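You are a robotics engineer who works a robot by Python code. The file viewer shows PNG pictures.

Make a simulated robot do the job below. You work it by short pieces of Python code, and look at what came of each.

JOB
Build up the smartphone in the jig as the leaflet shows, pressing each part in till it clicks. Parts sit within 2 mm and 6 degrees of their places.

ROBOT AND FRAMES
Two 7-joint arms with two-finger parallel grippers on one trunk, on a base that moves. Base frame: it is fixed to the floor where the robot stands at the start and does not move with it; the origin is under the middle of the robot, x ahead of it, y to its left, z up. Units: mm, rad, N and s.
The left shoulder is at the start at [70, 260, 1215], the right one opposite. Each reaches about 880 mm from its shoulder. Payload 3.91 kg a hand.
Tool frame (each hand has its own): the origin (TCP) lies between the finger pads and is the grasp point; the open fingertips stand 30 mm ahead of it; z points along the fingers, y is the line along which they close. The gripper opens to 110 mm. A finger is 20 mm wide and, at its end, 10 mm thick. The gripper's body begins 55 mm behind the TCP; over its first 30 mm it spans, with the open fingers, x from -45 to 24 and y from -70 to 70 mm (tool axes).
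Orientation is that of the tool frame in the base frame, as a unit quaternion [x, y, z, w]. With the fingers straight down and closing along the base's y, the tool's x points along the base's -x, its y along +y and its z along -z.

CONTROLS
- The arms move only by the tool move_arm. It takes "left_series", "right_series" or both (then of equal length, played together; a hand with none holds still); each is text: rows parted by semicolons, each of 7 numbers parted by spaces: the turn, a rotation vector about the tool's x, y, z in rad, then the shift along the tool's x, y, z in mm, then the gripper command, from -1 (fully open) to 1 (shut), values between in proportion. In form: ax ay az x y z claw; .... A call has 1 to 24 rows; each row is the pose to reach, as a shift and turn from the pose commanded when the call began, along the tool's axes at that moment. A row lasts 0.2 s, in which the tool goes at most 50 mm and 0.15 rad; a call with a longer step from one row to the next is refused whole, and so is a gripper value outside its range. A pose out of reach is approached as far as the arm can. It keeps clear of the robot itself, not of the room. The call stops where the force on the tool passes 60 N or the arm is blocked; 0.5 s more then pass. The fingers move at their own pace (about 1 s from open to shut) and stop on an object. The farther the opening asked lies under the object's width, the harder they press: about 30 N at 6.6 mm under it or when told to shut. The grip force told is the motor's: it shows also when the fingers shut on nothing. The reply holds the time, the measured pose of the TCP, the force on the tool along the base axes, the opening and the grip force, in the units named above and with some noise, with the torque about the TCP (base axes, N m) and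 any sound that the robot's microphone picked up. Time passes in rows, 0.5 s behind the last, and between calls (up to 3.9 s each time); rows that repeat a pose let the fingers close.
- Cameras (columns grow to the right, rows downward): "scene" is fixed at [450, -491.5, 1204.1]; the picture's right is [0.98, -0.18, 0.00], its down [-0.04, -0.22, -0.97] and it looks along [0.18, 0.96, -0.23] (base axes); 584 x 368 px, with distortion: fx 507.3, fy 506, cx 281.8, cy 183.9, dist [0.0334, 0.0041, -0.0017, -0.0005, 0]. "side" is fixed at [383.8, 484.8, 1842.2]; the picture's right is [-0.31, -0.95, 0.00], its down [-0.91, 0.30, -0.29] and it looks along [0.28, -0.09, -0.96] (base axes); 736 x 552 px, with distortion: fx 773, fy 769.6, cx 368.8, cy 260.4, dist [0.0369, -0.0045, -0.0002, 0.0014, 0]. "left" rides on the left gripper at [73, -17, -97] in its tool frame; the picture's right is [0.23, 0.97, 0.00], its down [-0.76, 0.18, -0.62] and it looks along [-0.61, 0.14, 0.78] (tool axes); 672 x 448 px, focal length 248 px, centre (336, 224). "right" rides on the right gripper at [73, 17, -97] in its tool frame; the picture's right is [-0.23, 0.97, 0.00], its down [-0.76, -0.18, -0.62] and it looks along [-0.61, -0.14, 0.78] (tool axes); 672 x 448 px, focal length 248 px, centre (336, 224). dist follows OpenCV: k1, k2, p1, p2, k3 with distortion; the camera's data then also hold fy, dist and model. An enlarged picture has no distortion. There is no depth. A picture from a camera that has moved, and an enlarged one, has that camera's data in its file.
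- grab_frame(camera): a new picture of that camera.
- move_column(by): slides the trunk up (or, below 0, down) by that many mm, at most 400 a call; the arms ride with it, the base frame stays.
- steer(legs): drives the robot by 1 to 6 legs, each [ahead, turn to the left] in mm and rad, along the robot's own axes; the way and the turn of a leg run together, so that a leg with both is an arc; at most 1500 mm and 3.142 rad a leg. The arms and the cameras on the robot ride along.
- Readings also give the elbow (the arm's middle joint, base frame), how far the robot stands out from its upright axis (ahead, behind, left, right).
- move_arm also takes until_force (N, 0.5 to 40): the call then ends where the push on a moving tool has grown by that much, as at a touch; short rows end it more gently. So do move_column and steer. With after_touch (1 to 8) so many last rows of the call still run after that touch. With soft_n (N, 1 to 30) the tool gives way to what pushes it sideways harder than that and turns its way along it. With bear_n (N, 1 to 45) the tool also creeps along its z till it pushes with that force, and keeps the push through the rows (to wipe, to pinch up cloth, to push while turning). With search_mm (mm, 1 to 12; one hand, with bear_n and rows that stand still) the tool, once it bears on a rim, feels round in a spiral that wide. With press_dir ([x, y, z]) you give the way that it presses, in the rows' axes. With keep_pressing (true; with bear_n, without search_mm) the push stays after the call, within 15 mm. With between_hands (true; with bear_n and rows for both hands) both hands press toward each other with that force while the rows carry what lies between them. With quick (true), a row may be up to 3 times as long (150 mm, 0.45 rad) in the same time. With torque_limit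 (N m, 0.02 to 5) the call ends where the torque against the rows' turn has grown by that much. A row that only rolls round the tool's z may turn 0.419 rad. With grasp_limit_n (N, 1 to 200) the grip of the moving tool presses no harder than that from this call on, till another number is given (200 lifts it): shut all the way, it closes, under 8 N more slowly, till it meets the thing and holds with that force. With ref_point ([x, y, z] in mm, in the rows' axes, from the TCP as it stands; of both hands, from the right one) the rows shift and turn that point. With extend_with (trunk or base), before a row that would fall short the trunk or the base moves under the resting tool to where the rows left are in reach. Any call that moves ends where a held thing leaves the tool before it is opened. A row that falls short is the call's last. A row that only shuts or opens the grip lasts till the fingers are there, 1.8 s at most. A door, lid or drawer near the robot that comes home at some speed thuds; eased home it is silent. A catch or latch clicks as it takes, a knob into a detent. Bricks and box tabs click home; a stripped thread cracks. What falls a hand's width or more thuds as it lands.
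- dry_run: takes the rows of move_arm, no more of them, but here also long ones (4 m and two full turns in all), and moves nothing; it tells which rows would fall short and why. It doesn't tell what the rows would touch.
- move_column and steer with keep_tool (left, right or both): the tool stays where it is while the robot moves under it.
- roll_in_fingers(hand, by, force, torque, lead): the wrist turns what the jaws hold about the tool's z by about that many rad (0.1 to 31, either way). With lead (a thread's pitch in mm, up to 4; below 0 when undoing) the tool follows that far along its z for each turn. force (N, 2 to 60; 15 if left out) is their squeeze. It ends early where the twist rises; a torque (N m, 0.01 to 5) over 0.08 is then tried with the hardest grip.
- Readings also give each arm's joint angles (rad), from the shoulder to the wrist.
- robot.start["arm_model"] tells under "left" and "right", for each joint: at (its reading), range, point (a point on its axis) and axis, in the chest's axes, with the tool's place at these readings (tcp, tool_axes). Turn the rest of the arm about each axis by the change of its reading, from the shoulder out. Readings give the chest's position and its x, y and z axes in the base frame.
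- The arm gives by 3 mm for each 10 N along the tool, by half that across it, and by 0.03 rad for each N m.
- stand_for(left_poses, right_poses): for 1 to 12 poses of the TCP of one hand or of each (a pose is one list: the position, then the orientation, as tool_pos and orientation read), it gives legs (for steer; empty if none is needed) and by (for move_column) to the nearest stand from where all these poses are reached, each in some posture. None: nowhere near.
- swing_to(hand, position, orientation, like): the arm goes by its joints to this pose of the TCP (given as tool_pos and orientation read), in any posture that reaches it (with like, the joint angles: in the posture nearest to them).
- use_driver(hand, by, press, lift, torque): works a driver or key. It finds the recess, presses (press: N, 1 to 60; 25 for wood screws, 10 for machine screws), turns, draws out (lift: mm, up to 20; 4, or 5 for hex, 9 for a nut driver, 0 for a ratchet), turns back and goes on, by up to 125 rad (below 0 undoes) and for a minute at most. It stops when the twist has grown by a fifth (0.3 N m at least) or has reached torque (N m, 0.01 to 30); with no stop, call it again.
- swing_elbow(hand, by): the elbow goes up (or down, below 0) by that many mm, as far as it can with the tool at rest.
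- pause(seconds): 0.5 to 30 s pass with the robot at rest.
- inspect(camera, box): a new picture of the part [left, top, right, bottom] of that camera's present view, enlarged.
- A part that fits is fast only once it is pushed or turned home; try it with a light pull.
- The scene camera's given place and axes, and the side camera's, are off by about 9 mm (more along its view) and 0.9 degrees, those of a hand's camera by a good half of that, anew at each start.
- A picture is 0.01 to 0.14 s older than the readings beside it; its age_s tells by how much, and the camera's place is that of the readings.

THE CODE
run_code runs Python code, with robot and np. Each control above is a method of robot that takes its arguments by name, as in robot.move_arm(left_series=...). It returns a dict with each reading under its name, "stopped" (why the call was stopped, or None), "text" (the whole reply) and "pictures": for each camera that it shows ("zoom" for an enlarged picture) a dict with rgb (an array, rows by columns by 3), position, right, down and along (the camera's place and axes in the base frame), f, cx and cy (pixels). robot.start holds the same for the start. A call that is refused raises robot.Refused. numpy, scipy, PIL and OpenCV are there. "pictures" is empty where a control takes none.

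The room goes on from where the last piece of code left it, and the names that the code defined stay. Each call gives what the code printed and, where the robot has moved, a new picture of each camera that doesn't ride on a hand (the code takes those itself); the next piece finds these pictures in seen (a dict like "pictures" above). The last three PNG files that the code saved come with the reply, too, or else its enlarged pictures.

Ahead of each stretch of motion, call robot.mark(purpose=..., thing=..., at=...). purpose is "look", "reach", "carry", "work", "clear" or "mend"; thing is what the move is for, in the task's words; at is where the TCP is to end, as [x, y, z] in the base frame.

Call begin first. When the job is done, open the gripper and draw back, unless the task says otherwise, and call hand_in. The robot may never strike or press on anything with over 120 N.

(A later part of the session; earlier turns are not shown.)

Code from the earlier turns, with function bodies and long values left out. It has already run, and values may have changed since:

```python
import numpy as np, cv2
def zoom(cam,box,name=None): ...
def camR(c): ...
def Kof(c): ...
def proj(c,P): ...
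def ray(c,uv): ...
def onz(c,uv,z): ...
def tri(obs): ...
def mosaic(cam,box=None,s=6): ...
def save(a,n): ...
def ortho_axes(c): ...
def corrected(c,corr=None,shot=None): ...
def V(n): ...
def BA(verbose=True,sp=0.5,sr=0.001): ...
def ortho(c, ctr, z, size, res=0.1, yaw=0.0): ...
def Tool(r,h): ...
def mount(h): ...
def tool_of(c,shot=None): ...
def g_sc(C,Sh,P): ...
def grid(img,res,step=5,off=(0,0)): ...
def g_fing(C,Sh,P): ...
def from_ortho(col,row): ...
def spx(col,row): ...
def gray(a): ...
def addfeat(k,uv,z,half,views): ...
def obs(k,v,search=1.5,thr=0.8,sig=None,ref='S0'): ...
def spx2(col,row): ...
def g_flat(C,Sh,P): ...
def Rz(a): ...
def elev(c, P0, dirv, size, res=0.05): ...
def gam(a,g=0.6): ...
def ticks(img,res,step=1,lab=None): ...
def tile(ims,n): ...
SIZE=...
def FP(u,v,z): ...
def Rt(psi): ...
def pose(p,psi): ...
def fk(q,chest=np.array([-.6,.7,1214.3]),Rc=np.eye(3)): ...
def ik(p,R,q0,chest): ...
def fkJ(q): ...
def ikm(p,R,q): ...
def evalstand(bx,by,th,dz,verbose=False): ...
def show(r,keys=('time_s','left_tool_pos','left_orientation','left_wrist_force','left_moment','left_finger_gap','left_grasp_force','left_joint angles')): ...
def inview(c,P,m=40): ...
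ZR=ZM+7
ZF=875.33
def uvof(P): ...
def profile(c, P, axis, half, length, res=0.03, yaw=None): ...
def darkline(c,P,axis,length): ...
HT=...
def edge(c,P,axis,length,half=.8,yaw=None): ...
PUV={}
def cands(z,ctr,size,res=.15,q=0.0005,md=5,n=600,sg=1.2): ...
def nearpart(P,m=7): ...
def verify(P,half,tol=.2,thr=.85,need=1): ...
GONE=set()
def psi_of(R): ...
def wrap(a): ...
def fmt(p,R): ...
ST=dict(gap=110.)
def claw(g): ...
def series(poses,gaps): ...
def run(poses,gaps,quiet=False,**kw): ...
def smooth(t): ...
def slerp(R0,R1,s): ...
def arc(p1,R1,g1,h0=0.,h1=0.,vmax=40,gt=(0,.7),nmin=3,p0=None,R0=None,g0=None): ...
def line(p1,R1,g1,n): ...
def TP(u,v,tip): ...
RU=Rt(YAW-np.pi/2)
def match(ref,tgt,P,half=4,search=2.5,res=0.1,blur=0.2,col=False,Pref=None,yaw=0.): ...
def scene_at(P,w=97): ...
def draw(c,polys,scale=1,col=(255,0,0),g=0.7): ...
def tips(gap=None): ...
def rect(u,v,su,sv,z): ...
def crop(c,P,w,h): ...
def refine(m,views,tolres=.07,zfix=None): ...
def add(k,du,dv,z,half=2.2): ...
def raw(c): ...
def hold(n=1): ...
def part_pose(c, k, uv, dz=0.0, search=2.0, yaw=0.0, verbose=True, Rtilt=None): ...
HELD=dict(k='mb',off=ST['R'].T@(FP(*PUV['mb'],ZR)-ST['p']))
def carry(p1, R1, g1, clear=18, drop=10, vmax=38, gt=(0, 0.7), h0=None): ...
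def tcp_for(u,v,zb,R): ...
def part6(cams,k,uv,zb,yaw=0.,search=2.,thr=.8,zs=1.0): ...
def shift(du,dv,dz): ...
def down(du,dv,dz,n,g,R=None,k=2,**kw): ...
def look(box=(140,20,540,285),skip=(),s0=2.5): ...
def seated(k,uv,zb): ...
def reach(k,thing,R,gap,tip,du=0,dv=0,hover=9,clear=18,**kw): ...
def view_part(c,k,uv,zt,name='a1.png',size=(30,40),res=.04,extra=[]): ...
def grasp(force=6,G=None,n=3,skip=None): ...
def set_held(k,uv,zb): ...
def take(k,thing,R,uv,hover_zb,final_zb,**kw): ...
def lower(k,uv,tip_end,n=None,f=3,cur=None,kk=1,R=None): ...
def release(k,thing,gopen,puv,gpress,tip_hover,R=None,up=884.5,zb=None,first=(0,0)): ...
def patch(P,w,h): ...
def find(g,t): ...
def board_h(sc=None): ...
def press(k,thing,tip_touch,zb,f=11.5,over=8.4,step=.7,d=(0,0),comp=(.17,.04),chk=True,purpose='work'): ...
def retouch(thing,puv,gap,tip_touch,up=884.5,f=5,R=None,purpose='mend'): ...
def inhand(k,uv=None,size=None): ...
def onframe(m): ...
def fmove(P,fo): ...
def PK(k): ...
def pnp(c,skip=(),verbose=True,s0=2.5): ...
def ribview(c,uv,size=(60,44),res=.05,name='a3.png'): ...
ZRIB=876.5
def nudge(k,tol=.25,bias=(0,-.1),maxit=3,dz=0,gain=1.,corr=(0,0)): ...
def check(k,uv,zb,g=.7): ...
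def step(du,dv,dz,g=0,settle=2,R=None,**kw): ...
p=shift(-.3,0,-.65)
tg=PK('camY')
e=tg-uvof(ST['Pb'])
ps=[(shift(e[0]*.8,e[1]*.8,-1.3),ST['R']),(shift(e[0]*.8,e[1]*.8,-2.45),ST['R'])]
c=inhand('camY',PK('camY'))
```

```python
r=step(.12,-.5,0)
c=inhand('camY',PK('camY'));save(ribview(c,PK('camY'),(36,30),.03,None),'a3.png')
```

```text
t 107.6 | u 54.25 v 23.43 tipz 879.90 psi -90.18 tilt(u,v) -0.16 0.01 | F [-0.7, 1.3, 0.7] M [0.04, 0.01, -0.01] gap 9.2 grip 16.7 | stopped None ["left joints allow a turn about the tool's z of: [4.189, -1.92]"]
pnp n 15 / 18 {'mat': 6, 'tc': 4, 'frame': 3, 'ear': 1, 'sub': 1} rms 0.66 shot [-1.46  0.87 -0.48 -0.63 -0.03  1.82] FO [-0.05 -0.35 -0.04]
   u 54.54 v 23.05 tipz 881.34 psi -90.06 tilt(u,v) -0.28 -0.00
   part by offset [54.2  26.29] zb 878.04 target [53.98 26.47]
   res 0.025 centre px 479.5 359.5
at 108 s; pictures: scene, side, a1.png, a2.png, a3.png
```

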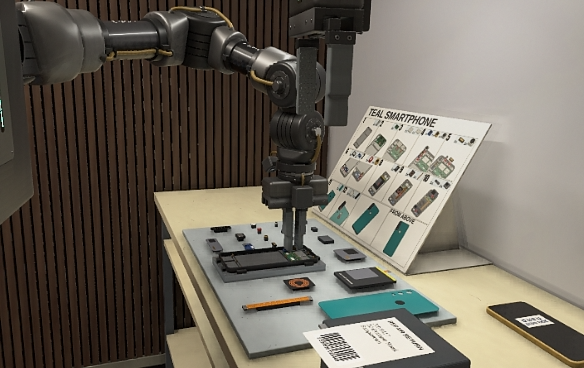

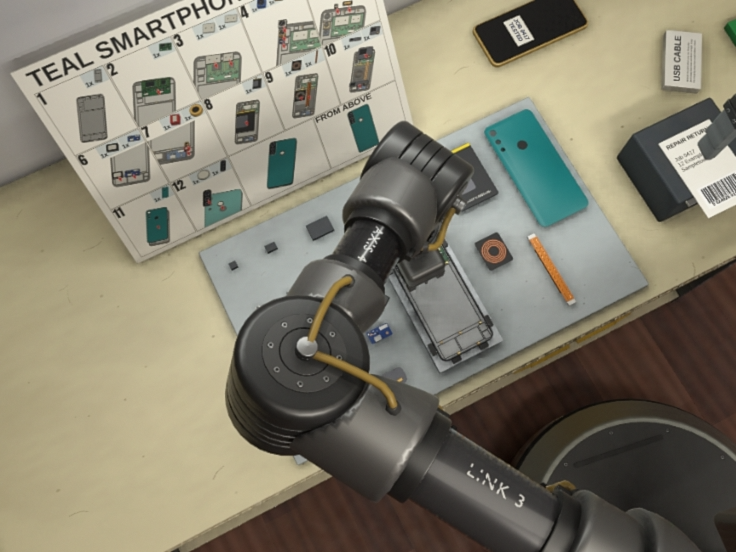

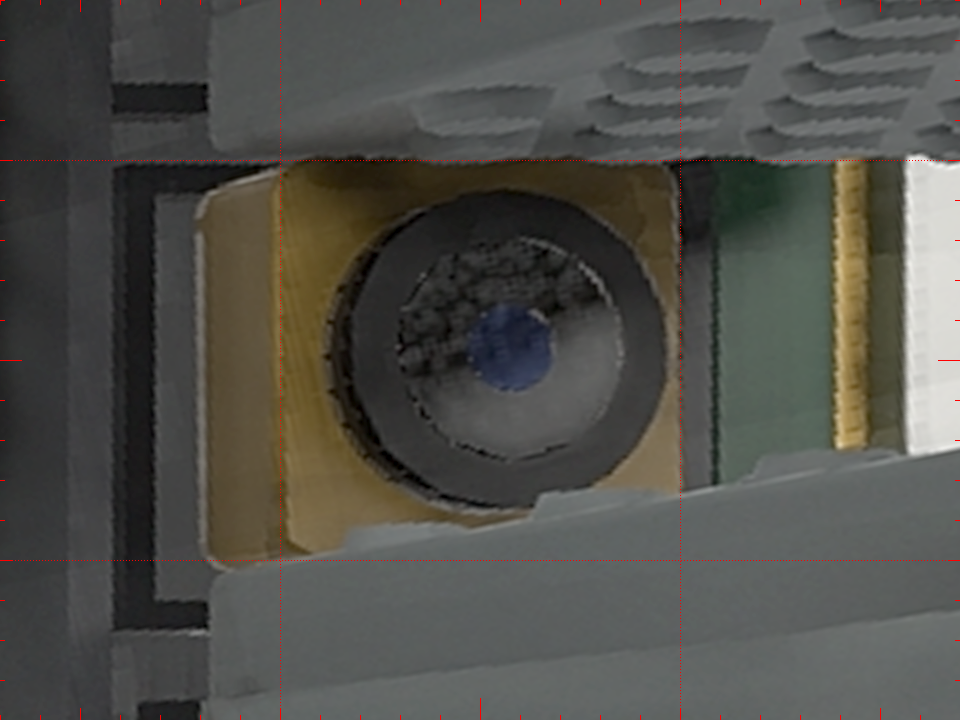

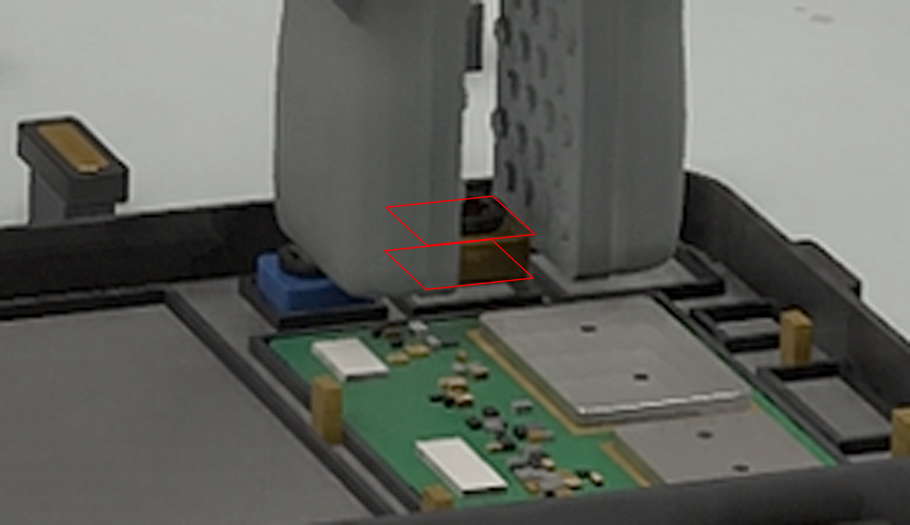

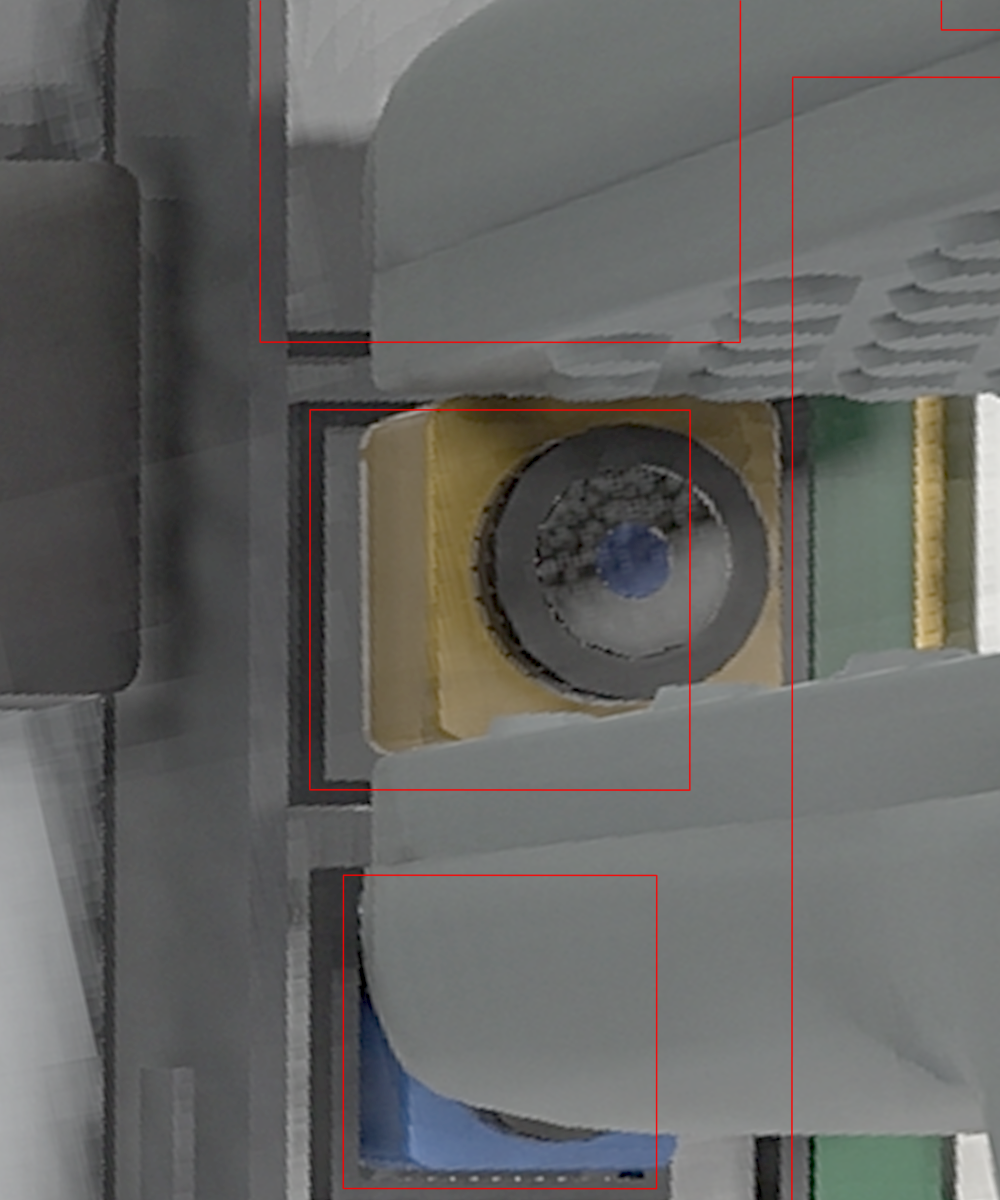

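```python
robot.mark(purpose='clear',thing='gold camera',at=[float(x) for x in ST['p']+[0,0,4]])
r=run(hold(1),[13.5],grasp_limit_n=8)
c=check('camY',None,ZF+1.4)
```

```text
t 108.2 | u 54.43 v 23.30 tipz 879.90 psi -89.93 tilt(u,v) -0.25 -0.06 | F [0.4, -0.9, 1.1] M [0.02, 0.02, 0.0] gap 12.9 grip 0.1 | stopped None ["left joints allow a turn about the tool's z of: [4.189, -1.92]"]
pnp n 17 / 21 {'mat': 6, 'tc': 4, 'frame': 3, 'ear': 1, 'sub': 1, 'shS_in': 2} rms 0.77 shot [-0.94  1.56 -0.99  0.37  0.04  1.56] FO [-0.11 -0.4  -0.11]
   u 54.75 v 22.97 tipz 881.37 psi -89.83 tilt(u,v) -0.32 -0.01
at 108 s; pictures: scene, side, a1.png, a2.png
```

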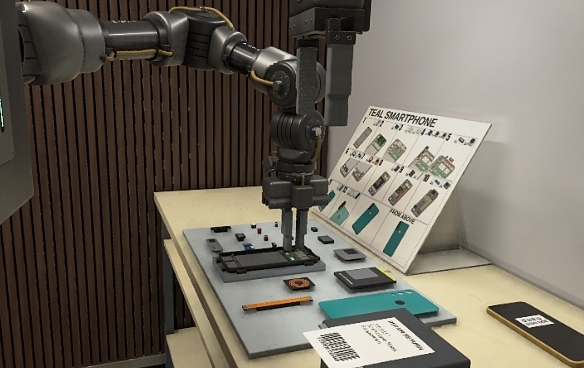

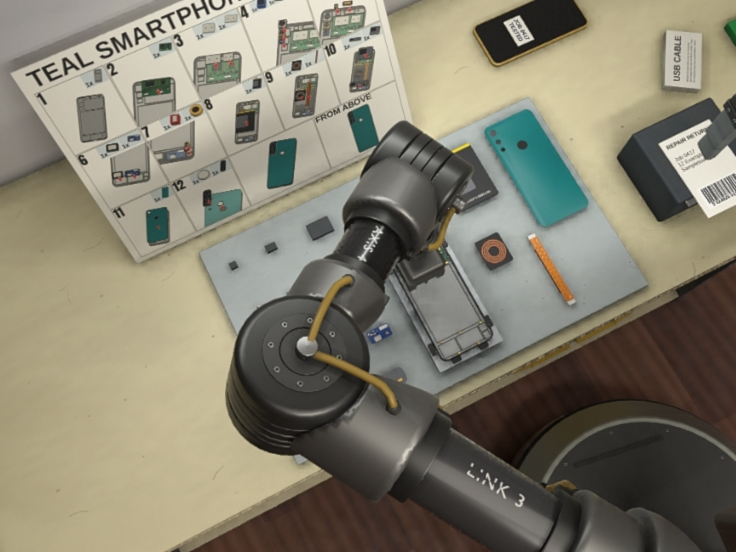

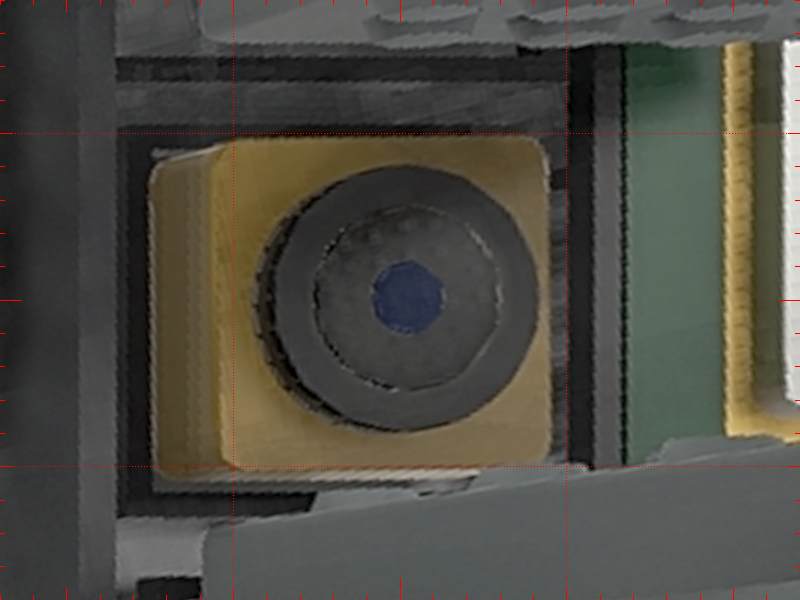

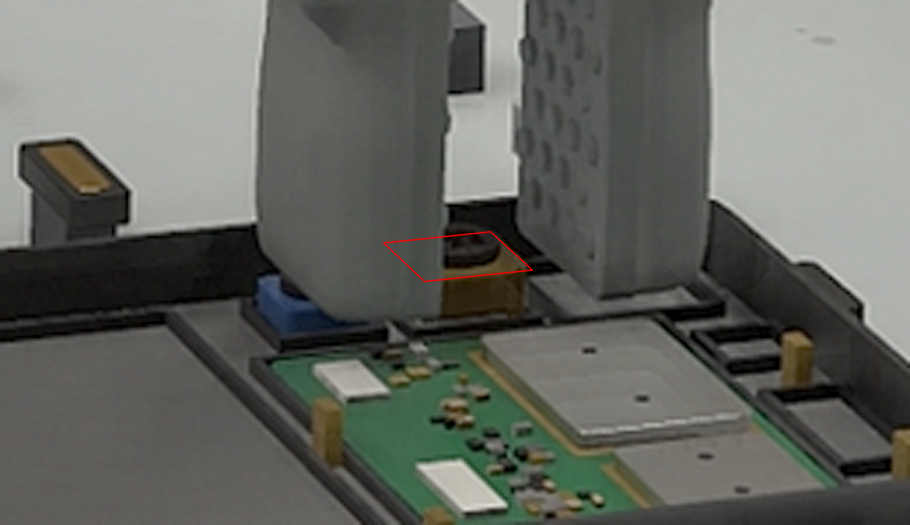

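```python
R0=ST['R'];G=TP(53.9,24.0,884.0)
robot.mark(purpose='work',thing='gold camera',at=[float(x) for x in TP(53.9,24.0,881.7)])
p1=shift(-.2,.2,2.0)
r=run([(p1,R0),(G,R0),(G,R0)],[13.5,12,1.0],grasp_limit_n=200);c=look()
d=np.array([53.9,24.0])-uvof(ST['p'])
c=press('camY','gold camera',882.4,ZF,f=9,over=7,d=d,comp=(.1,.02))
```

```text
t 109.5 | u 55.49 v 24.85 tipz 882.40 psi -89.93 tilt(u,v) -0.25 -0.06 | F [-0.4, 0.5, 0.8] M [0.01, -0.02, 0.03] gap 0.0 grip 23.1 | stopped None ["left joints allow a turn about the tool's z of: [4.189, -1.92]"]
pnp n 17 / 18 {'mat': 7, 'tc': 4, 'frame': 4, 'ear': 1, 'sub': 1} rms 0.75 shot [-1.2   1.36  0.32 -0.33  0.43  0.58] FO [-0.08 -0.34 -0.  ]
   u 54.51 v 24.73 tipz 883.96 psi -89.85 tilt(u,v) -0.33 -0.06
t 111.4 | u 52.69 v 23.78 tipz 881.00 psi -89.93 tilt(u,v) -0.17 -0.15 | F [0.0, 1.2, 0.7] M [0.0, 0.05, 0.01] gap 0.0 grip 22.5 | stopped stopped in row 7 (left hand): the force on the tool changed by as much as was asked; the commanded pose now lies on the row's line, as far along as the tool got ["left joints allow a turn about the tool's z of: [4.189, -1.92]", 'heard: snap', "stopped in row 7 (left hand): the force on the tool changed by as much as was asked; the commanded pose now lies on the row's line, as far along as the tool got"]
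HEARD ['heard: snap'] 10 rows
pnp n 18 / 18 {'mat': 7, 'tc': 4, 'frame': 5, 'ear': 1, 'sub': 1} rms 0.77 shot [-0.61 -0.3   0.08 -0.89  0.11  1.28] FO [-0.07 -0.3   0.03]
   u 53.12 v 23.78 tipz 882.02 psi -89.84 tilt(u,v) -0.31 -0.03
at 111 s; pictures: scene, side, a1.png, a2.png
```

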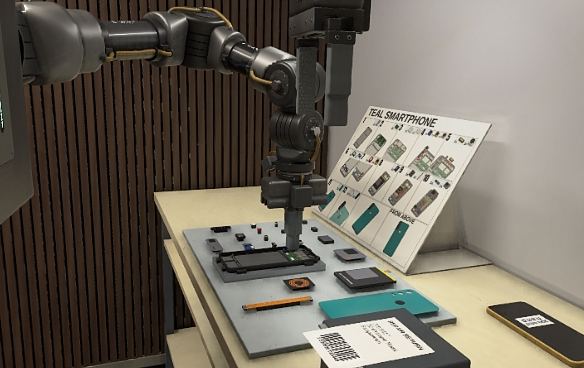

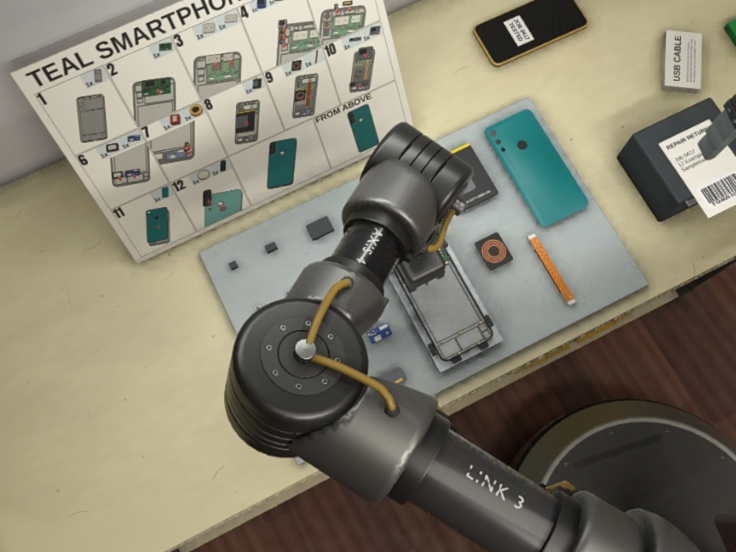

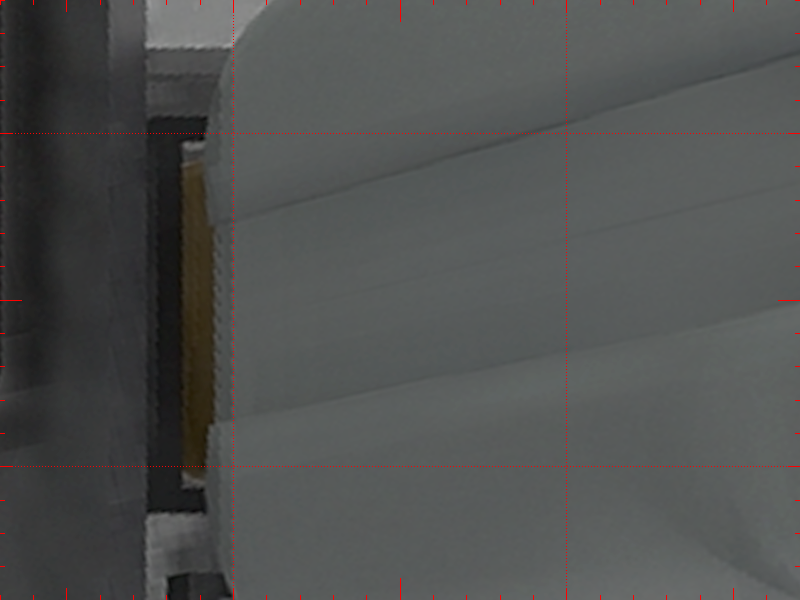

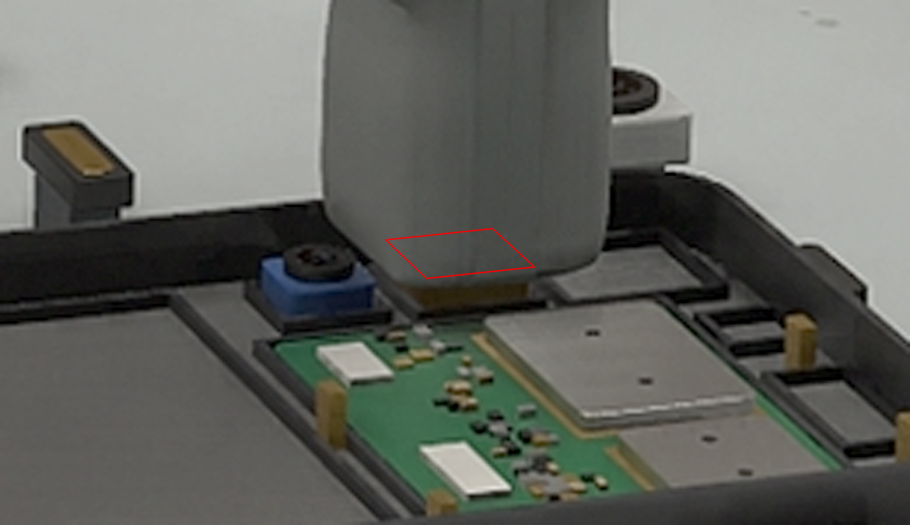

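```python
c=reach('camG','grey camera',RU,19,ZR+4.1,dv=-1,hover=7,clear=12)
save(view_part(c,'camG',PUV['camG'],ZR+HT['camG'],None,(30,36),.04),'a1.png')
sc=scene_at(FP(*PK('camY'),ZF+3));save(draw(crop(sc,FP(*PK('camY'),ZF+3),260,150),[rect(*PK('camY'),*SIZE['camY'],ZF+HT['camY'])],3.5),'a2.png')
```

```text
t 113.0 | u 88.16 v 78.97 tipz 875.70 psi -89.93 tilt(u,v) 0.26 0.22 | F [-0.1, 0.0, 0.9] M [0.0, -0.01, -0.04] gap 19.0 grip 0.1 | stopped None ["left joints allow a turn about the tool's z of: [4.014, -2.094]"]
pnp n 11 / 12 {'mat': 8, 'motor': 1, 'ear': 1, 'sub': 1} rms 0.69 shot [ 0.56 -0.   -1.17  0.9   0.14  1.2 ] FO [-0.07 -0.3   0.03]
   u 88.46 v 78.35 tipz 878.28 psi -89.90 tilt(u,v) 0.24 0.23
   want u 88.90 v 78.56 tipz 871.52 psi -90.00 tilt(u,v) 0.00 0.00
at 113 s; pictures: scene, side, a1.png, a2.png
```

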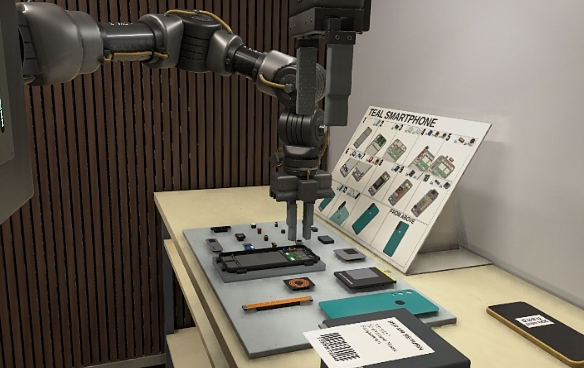

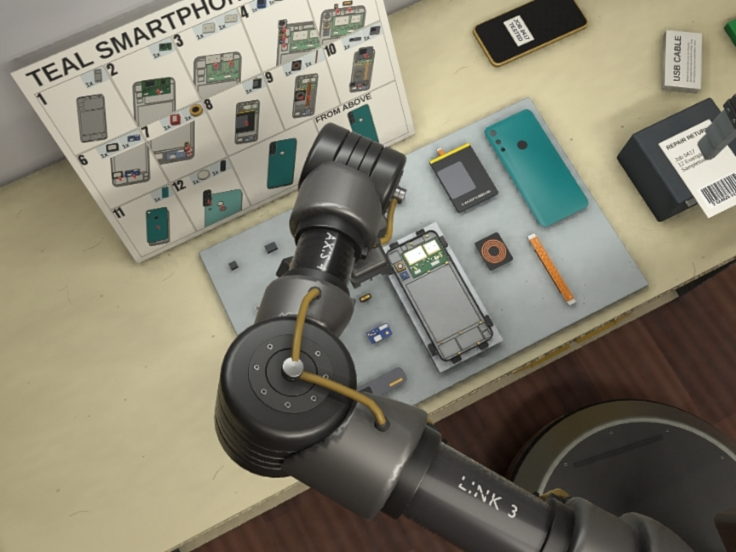

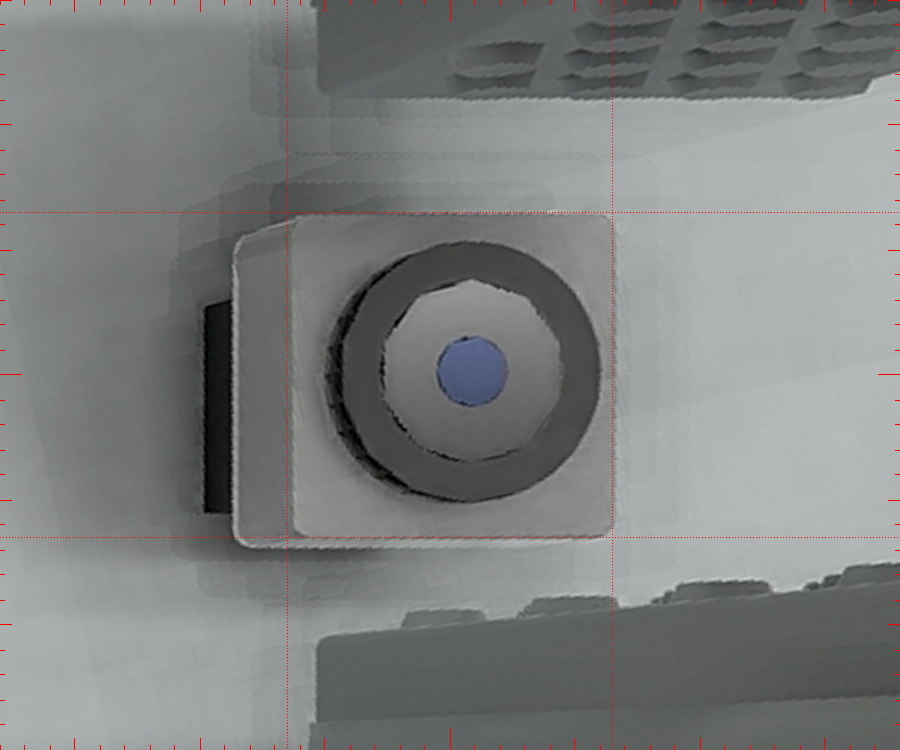

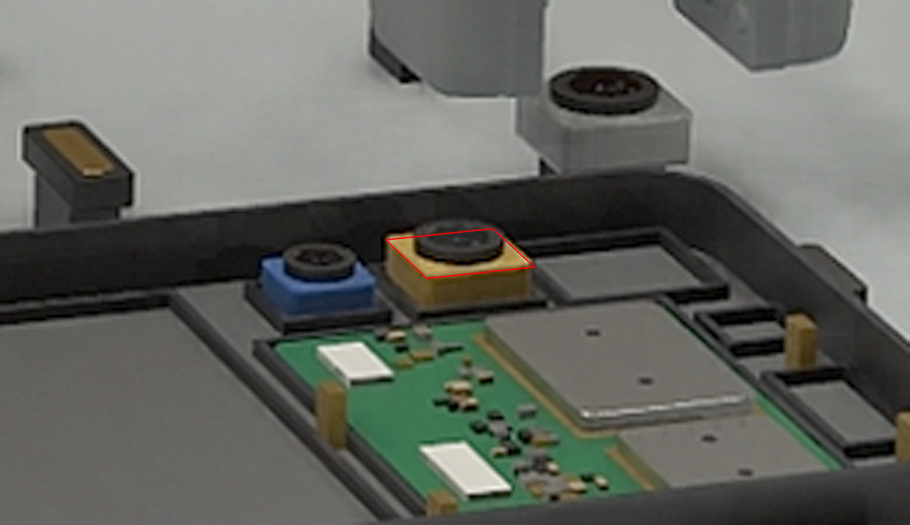

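```python
G=shift(0,0,871.35-878.28)
ps,gs=line(G,ST['R'],19,3);r=run(ps+[ps[-1]]*2,gs+[19,0],grasp_limit_n=7);GONE.add('camG');c=look()
set_held('camG',(uvof(ST['p'])[0]+.12,PUV['camG'][1]-.1),ZR)
c=inhand('camG')
```

```text
t 114.9 | u 88.62 v 79.30 tipz 869.80 psi -89.93 tilt(u,v) 0.17 0.15 | F [0.3, -0.4, 0.6] M [0.01, -0.01, -0.01] gap 12.3 grip 6.6 | stopped None ["left joints allow a turn about the tool's z of: [4.014, -2.094]"]
pnp n 12 / 13 {'mat': 8, 'tc': 1, 'motor': 1, 'ear': 1, 'sub': 1} rms 0.83 shot [ 0.25  0.82 -2.05 -0.69  0.29  2.12] FO [-0.07 -0.3   0.03]
   u 87.84 v 77.58 tipz 871.85 psi -89.86 tilt(u,v) 0.27 0.20
held {'k': 'camG', 'off': array([ 1.76, -0.04, 34.43])}
pnp n 12 / 13 {'mat': 8, 'tc': 1, 'motor': 1, 'ear': 1, 'sub': 1} rms 0.83 shot [ 0.2   0.78 -2.03 -0.7   0.29  2.12] FO [-0.07 -0.3   0.03]
   u 87.84 v 77.58 tipz 871.84 psi -89.86 tilt(u,v) 0.27 0.20
   part by offset [87.96 79.46] zb 867.42 target None
   res 0.025 centre px 539.5 419.5
at 115 s; pictures: scene, side, a1.png, a2.png
```

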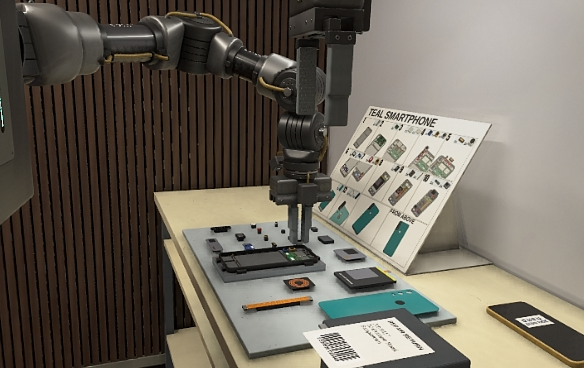

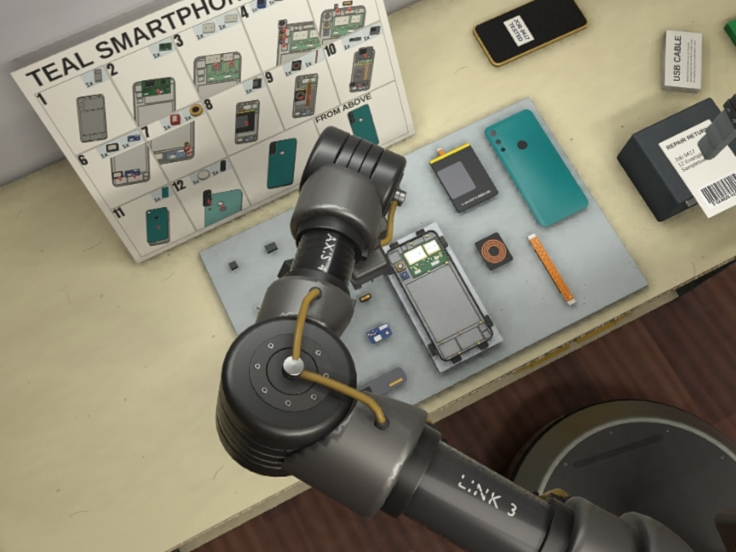

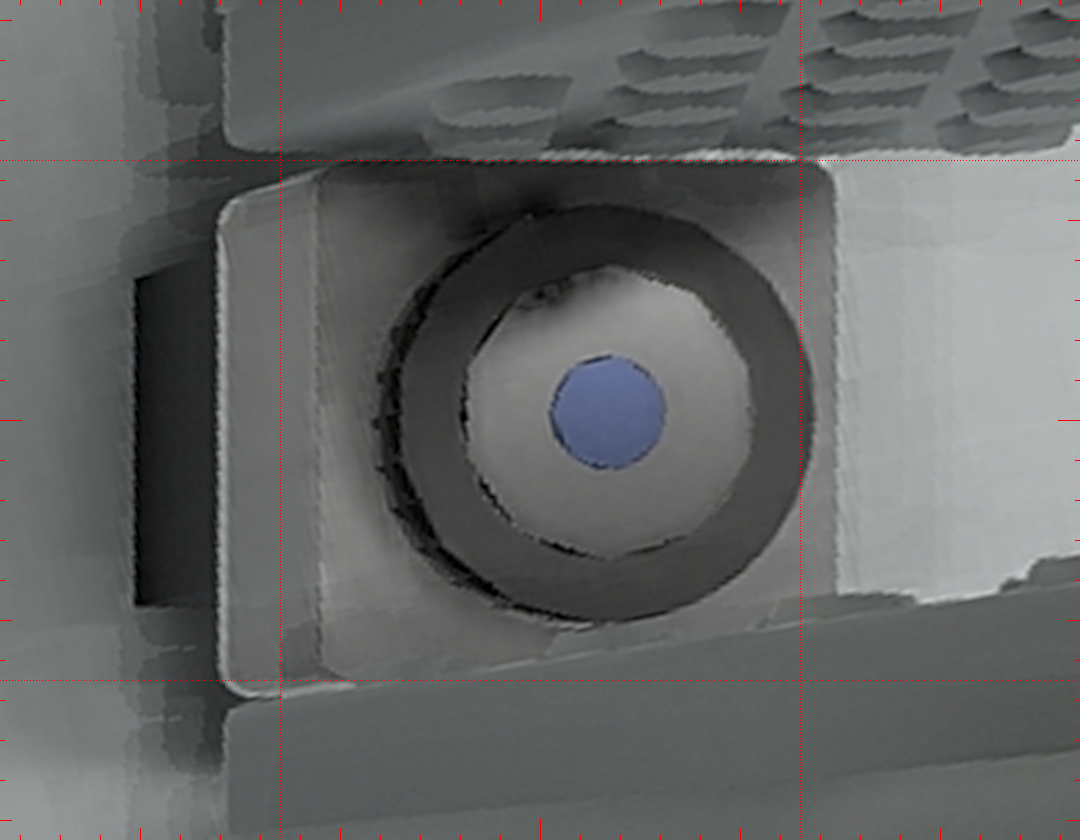

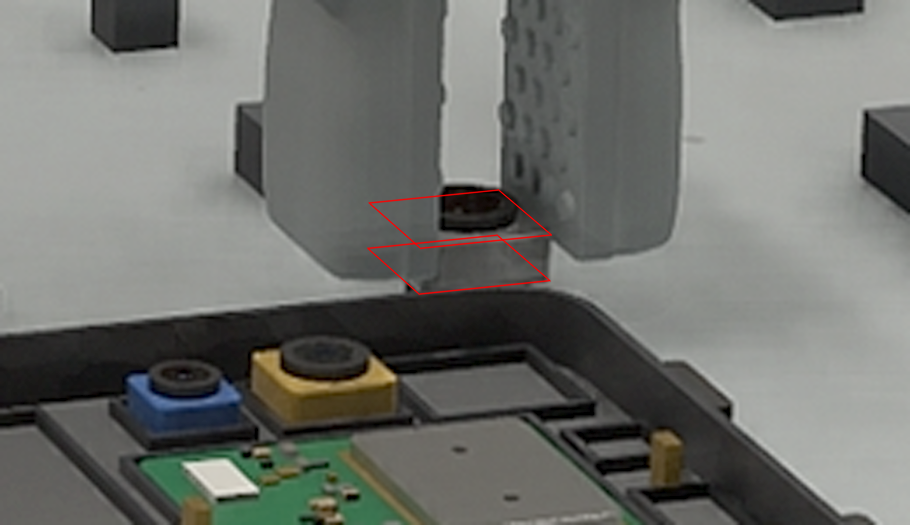

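```python
HELD['off']=HELD['off']+[-.92,0,0]
c=take('camG','grey camera',RU,PK('camG')+[-.1,-.2],881.4,878.6,clear=16)
save(ribview(c,PK('camG'),(36,32),.03,None),'a3.png')
```

```text
t 116.4 | u 68.13 v 25.36 tipz 884.90 psi -90.18 tilt(u,v) -0.35 -0.30 | F [0.3, 0.5, -0.5] M [0.01, 0.0, 0.0] gap 12.3 grip 7.0 | stopped None ["left joints allow a turn about the tool's z of: [4.189, -1.92]"]
pnp n 13 / 14 {'mat': 6, 'tc': 4, 'frame': 1, 'ear': 1, 'sub': 1} rms 0.56 shot [-1.52  0.24 -1.82 -0.87 -0.35  0.15] FO [-0.07 -0.3   0.03]
   u 68.60 v 25.19 tipz 885.90 psi -90.31 tilt(u,v) -0.28 -0.25
   part by offset [68.4  25.88] zb 881.46 target [68.79 26.35]
   res 0.025 centre px 539.5 419.5
at 116 s; pictures: scene, side, a1.png, a2.png, a3.png
```

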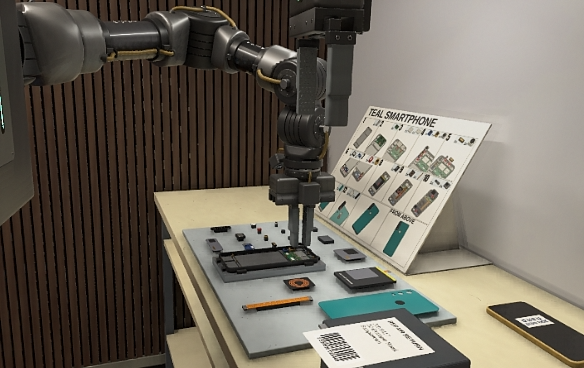

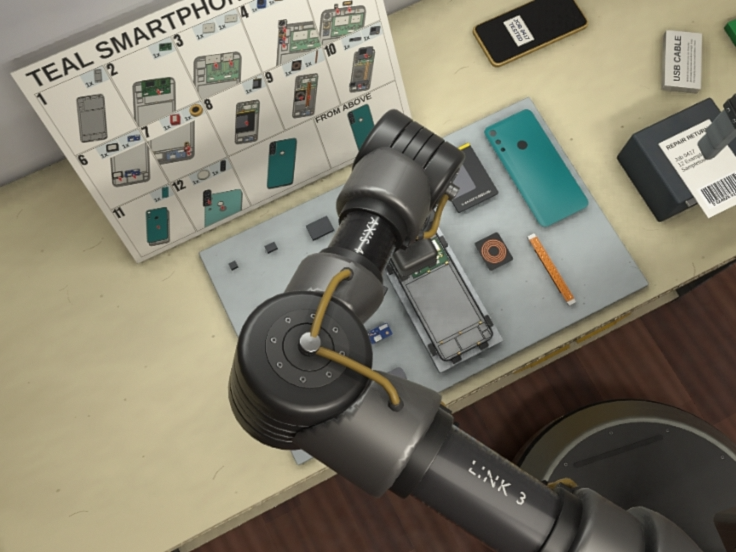

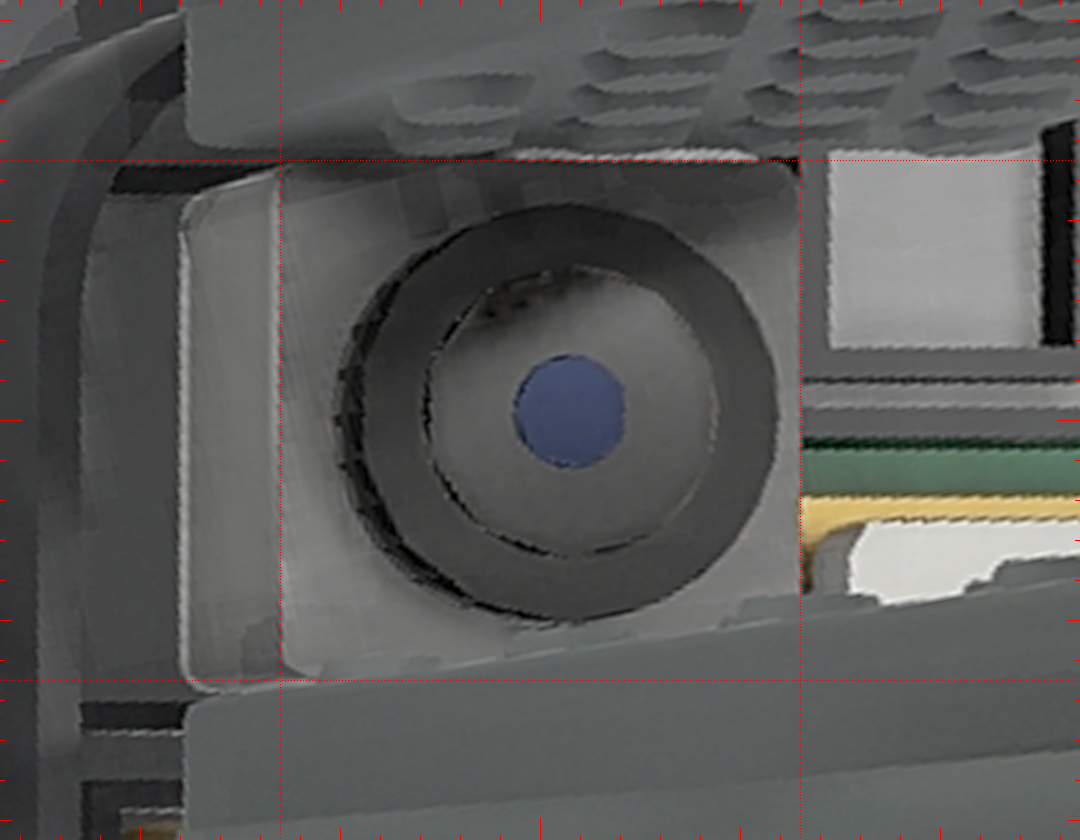

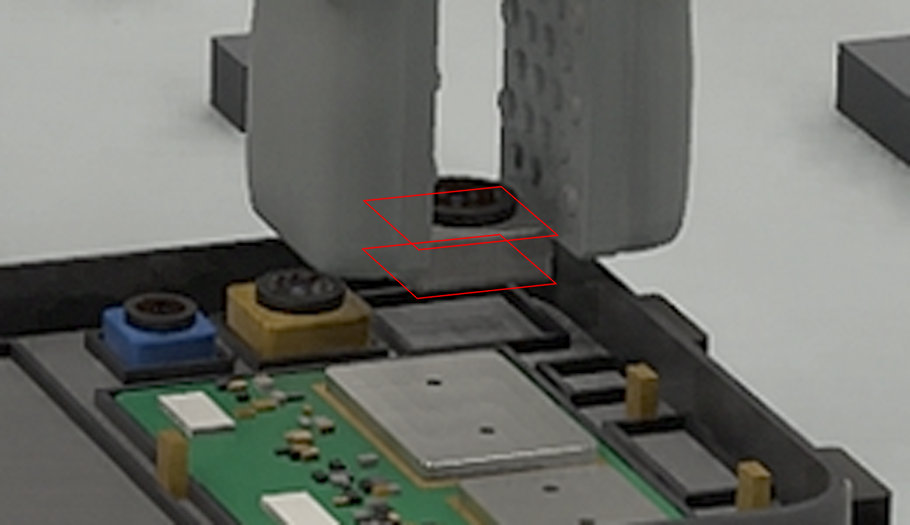

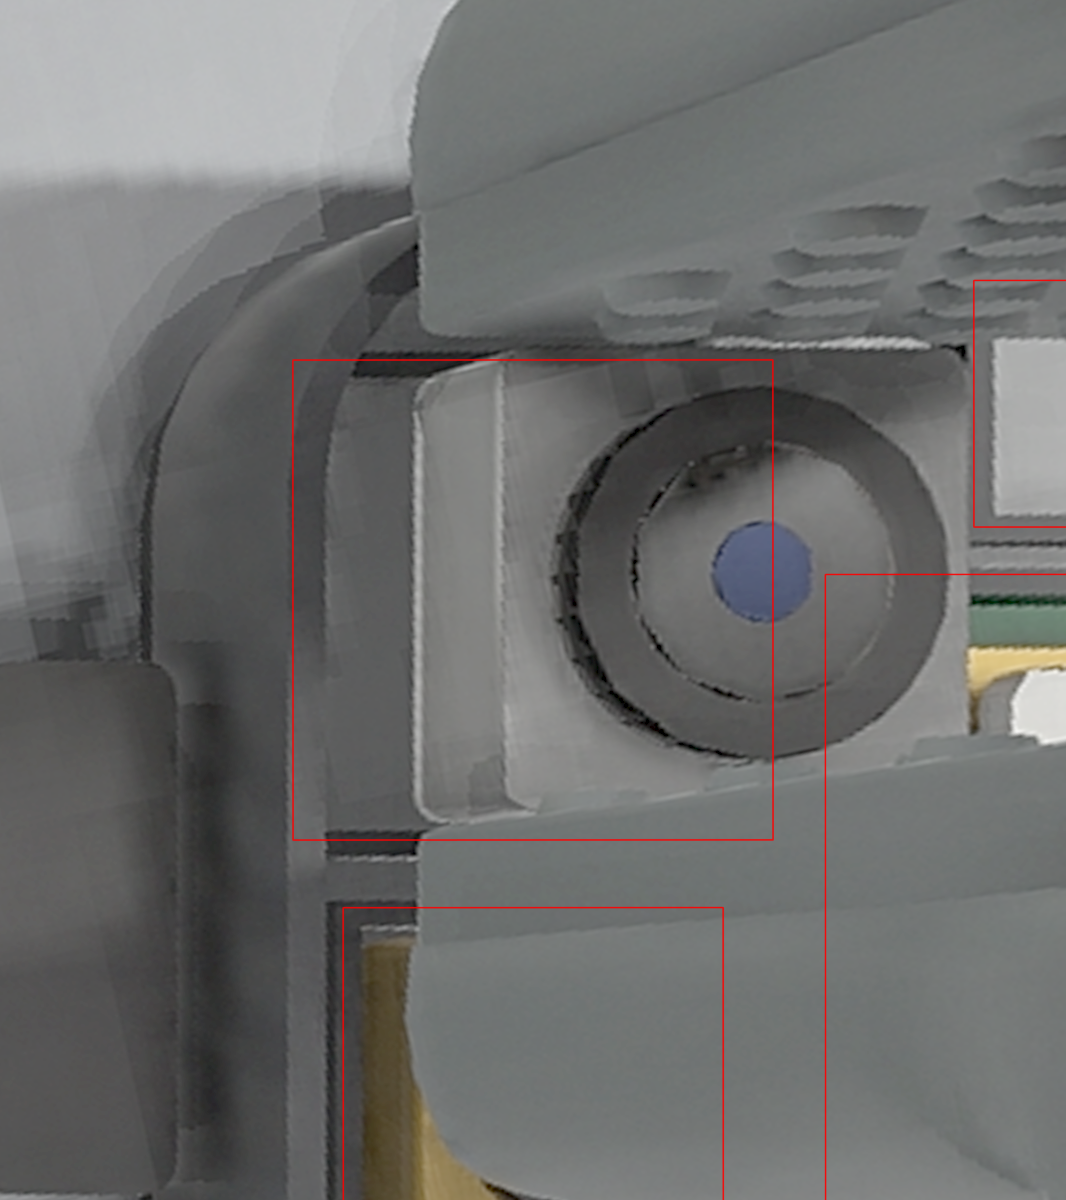

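```python
def scavg(P,n=4):
    a=[scene_at(P) for _ in range(n)];o=dict(a[0]);o['rgb']=np.mean([x['rgb'] for x in a],0).astype(np.uint8);return o
def boxlines(uv,su,sv,z0,z1):
    a=rect(*uv,su,sv,z0);b=rect(*uv,su,sv,z1);return [a,b]+[np.array([a[i],b[i]]) for i in range(4)]
def dots(c,polys,scale,g=.55,col=(255,0,0),stepmm=.5):
    im=gam(cv2.resize(c['rgb'],None,fx=scale,fy=scale,interpolation=cv2.INTER_CUBIC),g).copy()
    for P in polys:
        n=len(P)
        for i in range(n if n>2 else 1):
            a,b=P[i],P[(i+1)%n];m=max(2,int(np.linalg.norm(b-a)/stepmm))
            for q in (proj(c,a+np.linspace(0,1,m+1)[:,None]*(b-a))+.5)*scale-.5: cv2.circle(im,(int(round(q[0])),int(round(q[1]))),1,col,-1)
    return im
sc=scavg(ST['Pb']);Pb=ST['Pb']
pol=boxlines(uvof(Pb),13,13,Pb[2],Pb[2]+4.45)+[rect(*PK('camY'),10,10,ZF+4),rect(*PK('camG'),15.2,15.2,ZRIB),rect(*PK('camF'),8.2,8.2,ZRIB),rect(*PK('shB'),16,24,878.1)]
save(dots(crop(sc,Pb-[0,0,1],150,100),pol,8),'a2.png')
```

```text
at 116 s; pictures: a2.png
```

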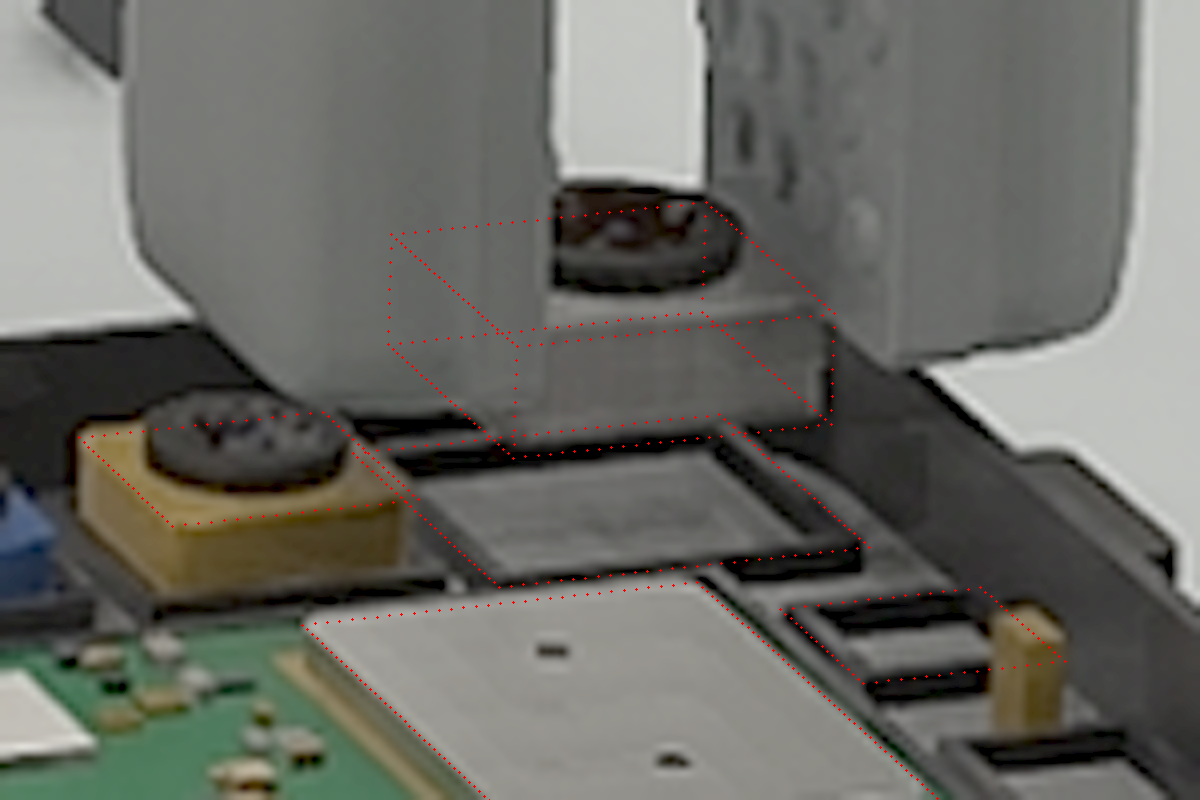

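```python
HELD['off']=HELD['off']+[.07,0,-.12]
ps=[(shift(.4,.35,-1.4),ST['R']),(shift(.4,.35,-2.75),ST['R'])]
r=run(ps+[ps[-1]]*2,[0]*4)
c=inhand('camG',PK('camG'));save(ribview(c,PK('camG'),(36,32),.03,None),'a3.png')
```

```text
t 117.3 | u 68.63 v 25.28 tipz 880.80 psi -90.18 tilt(u,v) -0.28 -0.38 | F [-0.4, 0.4, 0.7] M [0.0, -0.05, -0.01] gap 12.3 grip 7.1 | stopped None ["left joints allow a turn about the tool's z of: [4.189, -1.92]"]
pnp n 13 / 13 {'mat': 6, 'tc': 4, 'frame': 1, 'ear': 1, 'sub': 1} rms 0.60 shot [ 0.87 -0.66 -0.13 -0.63 -0.17  1.57] FO [-0.07 -0.3   0.03]
   u 68.85 v 25.82 tipz 883.00 psi -90.33 tilt(u,v) -0.27 -0.32
   part by offset [68.66 26.54] zb 878.69 target [68.89 26.55]
   res 0.025 centre px 539.5 419.5
at 117 s; pictures: scene, side, a1.png, a2.png, a3.png
```

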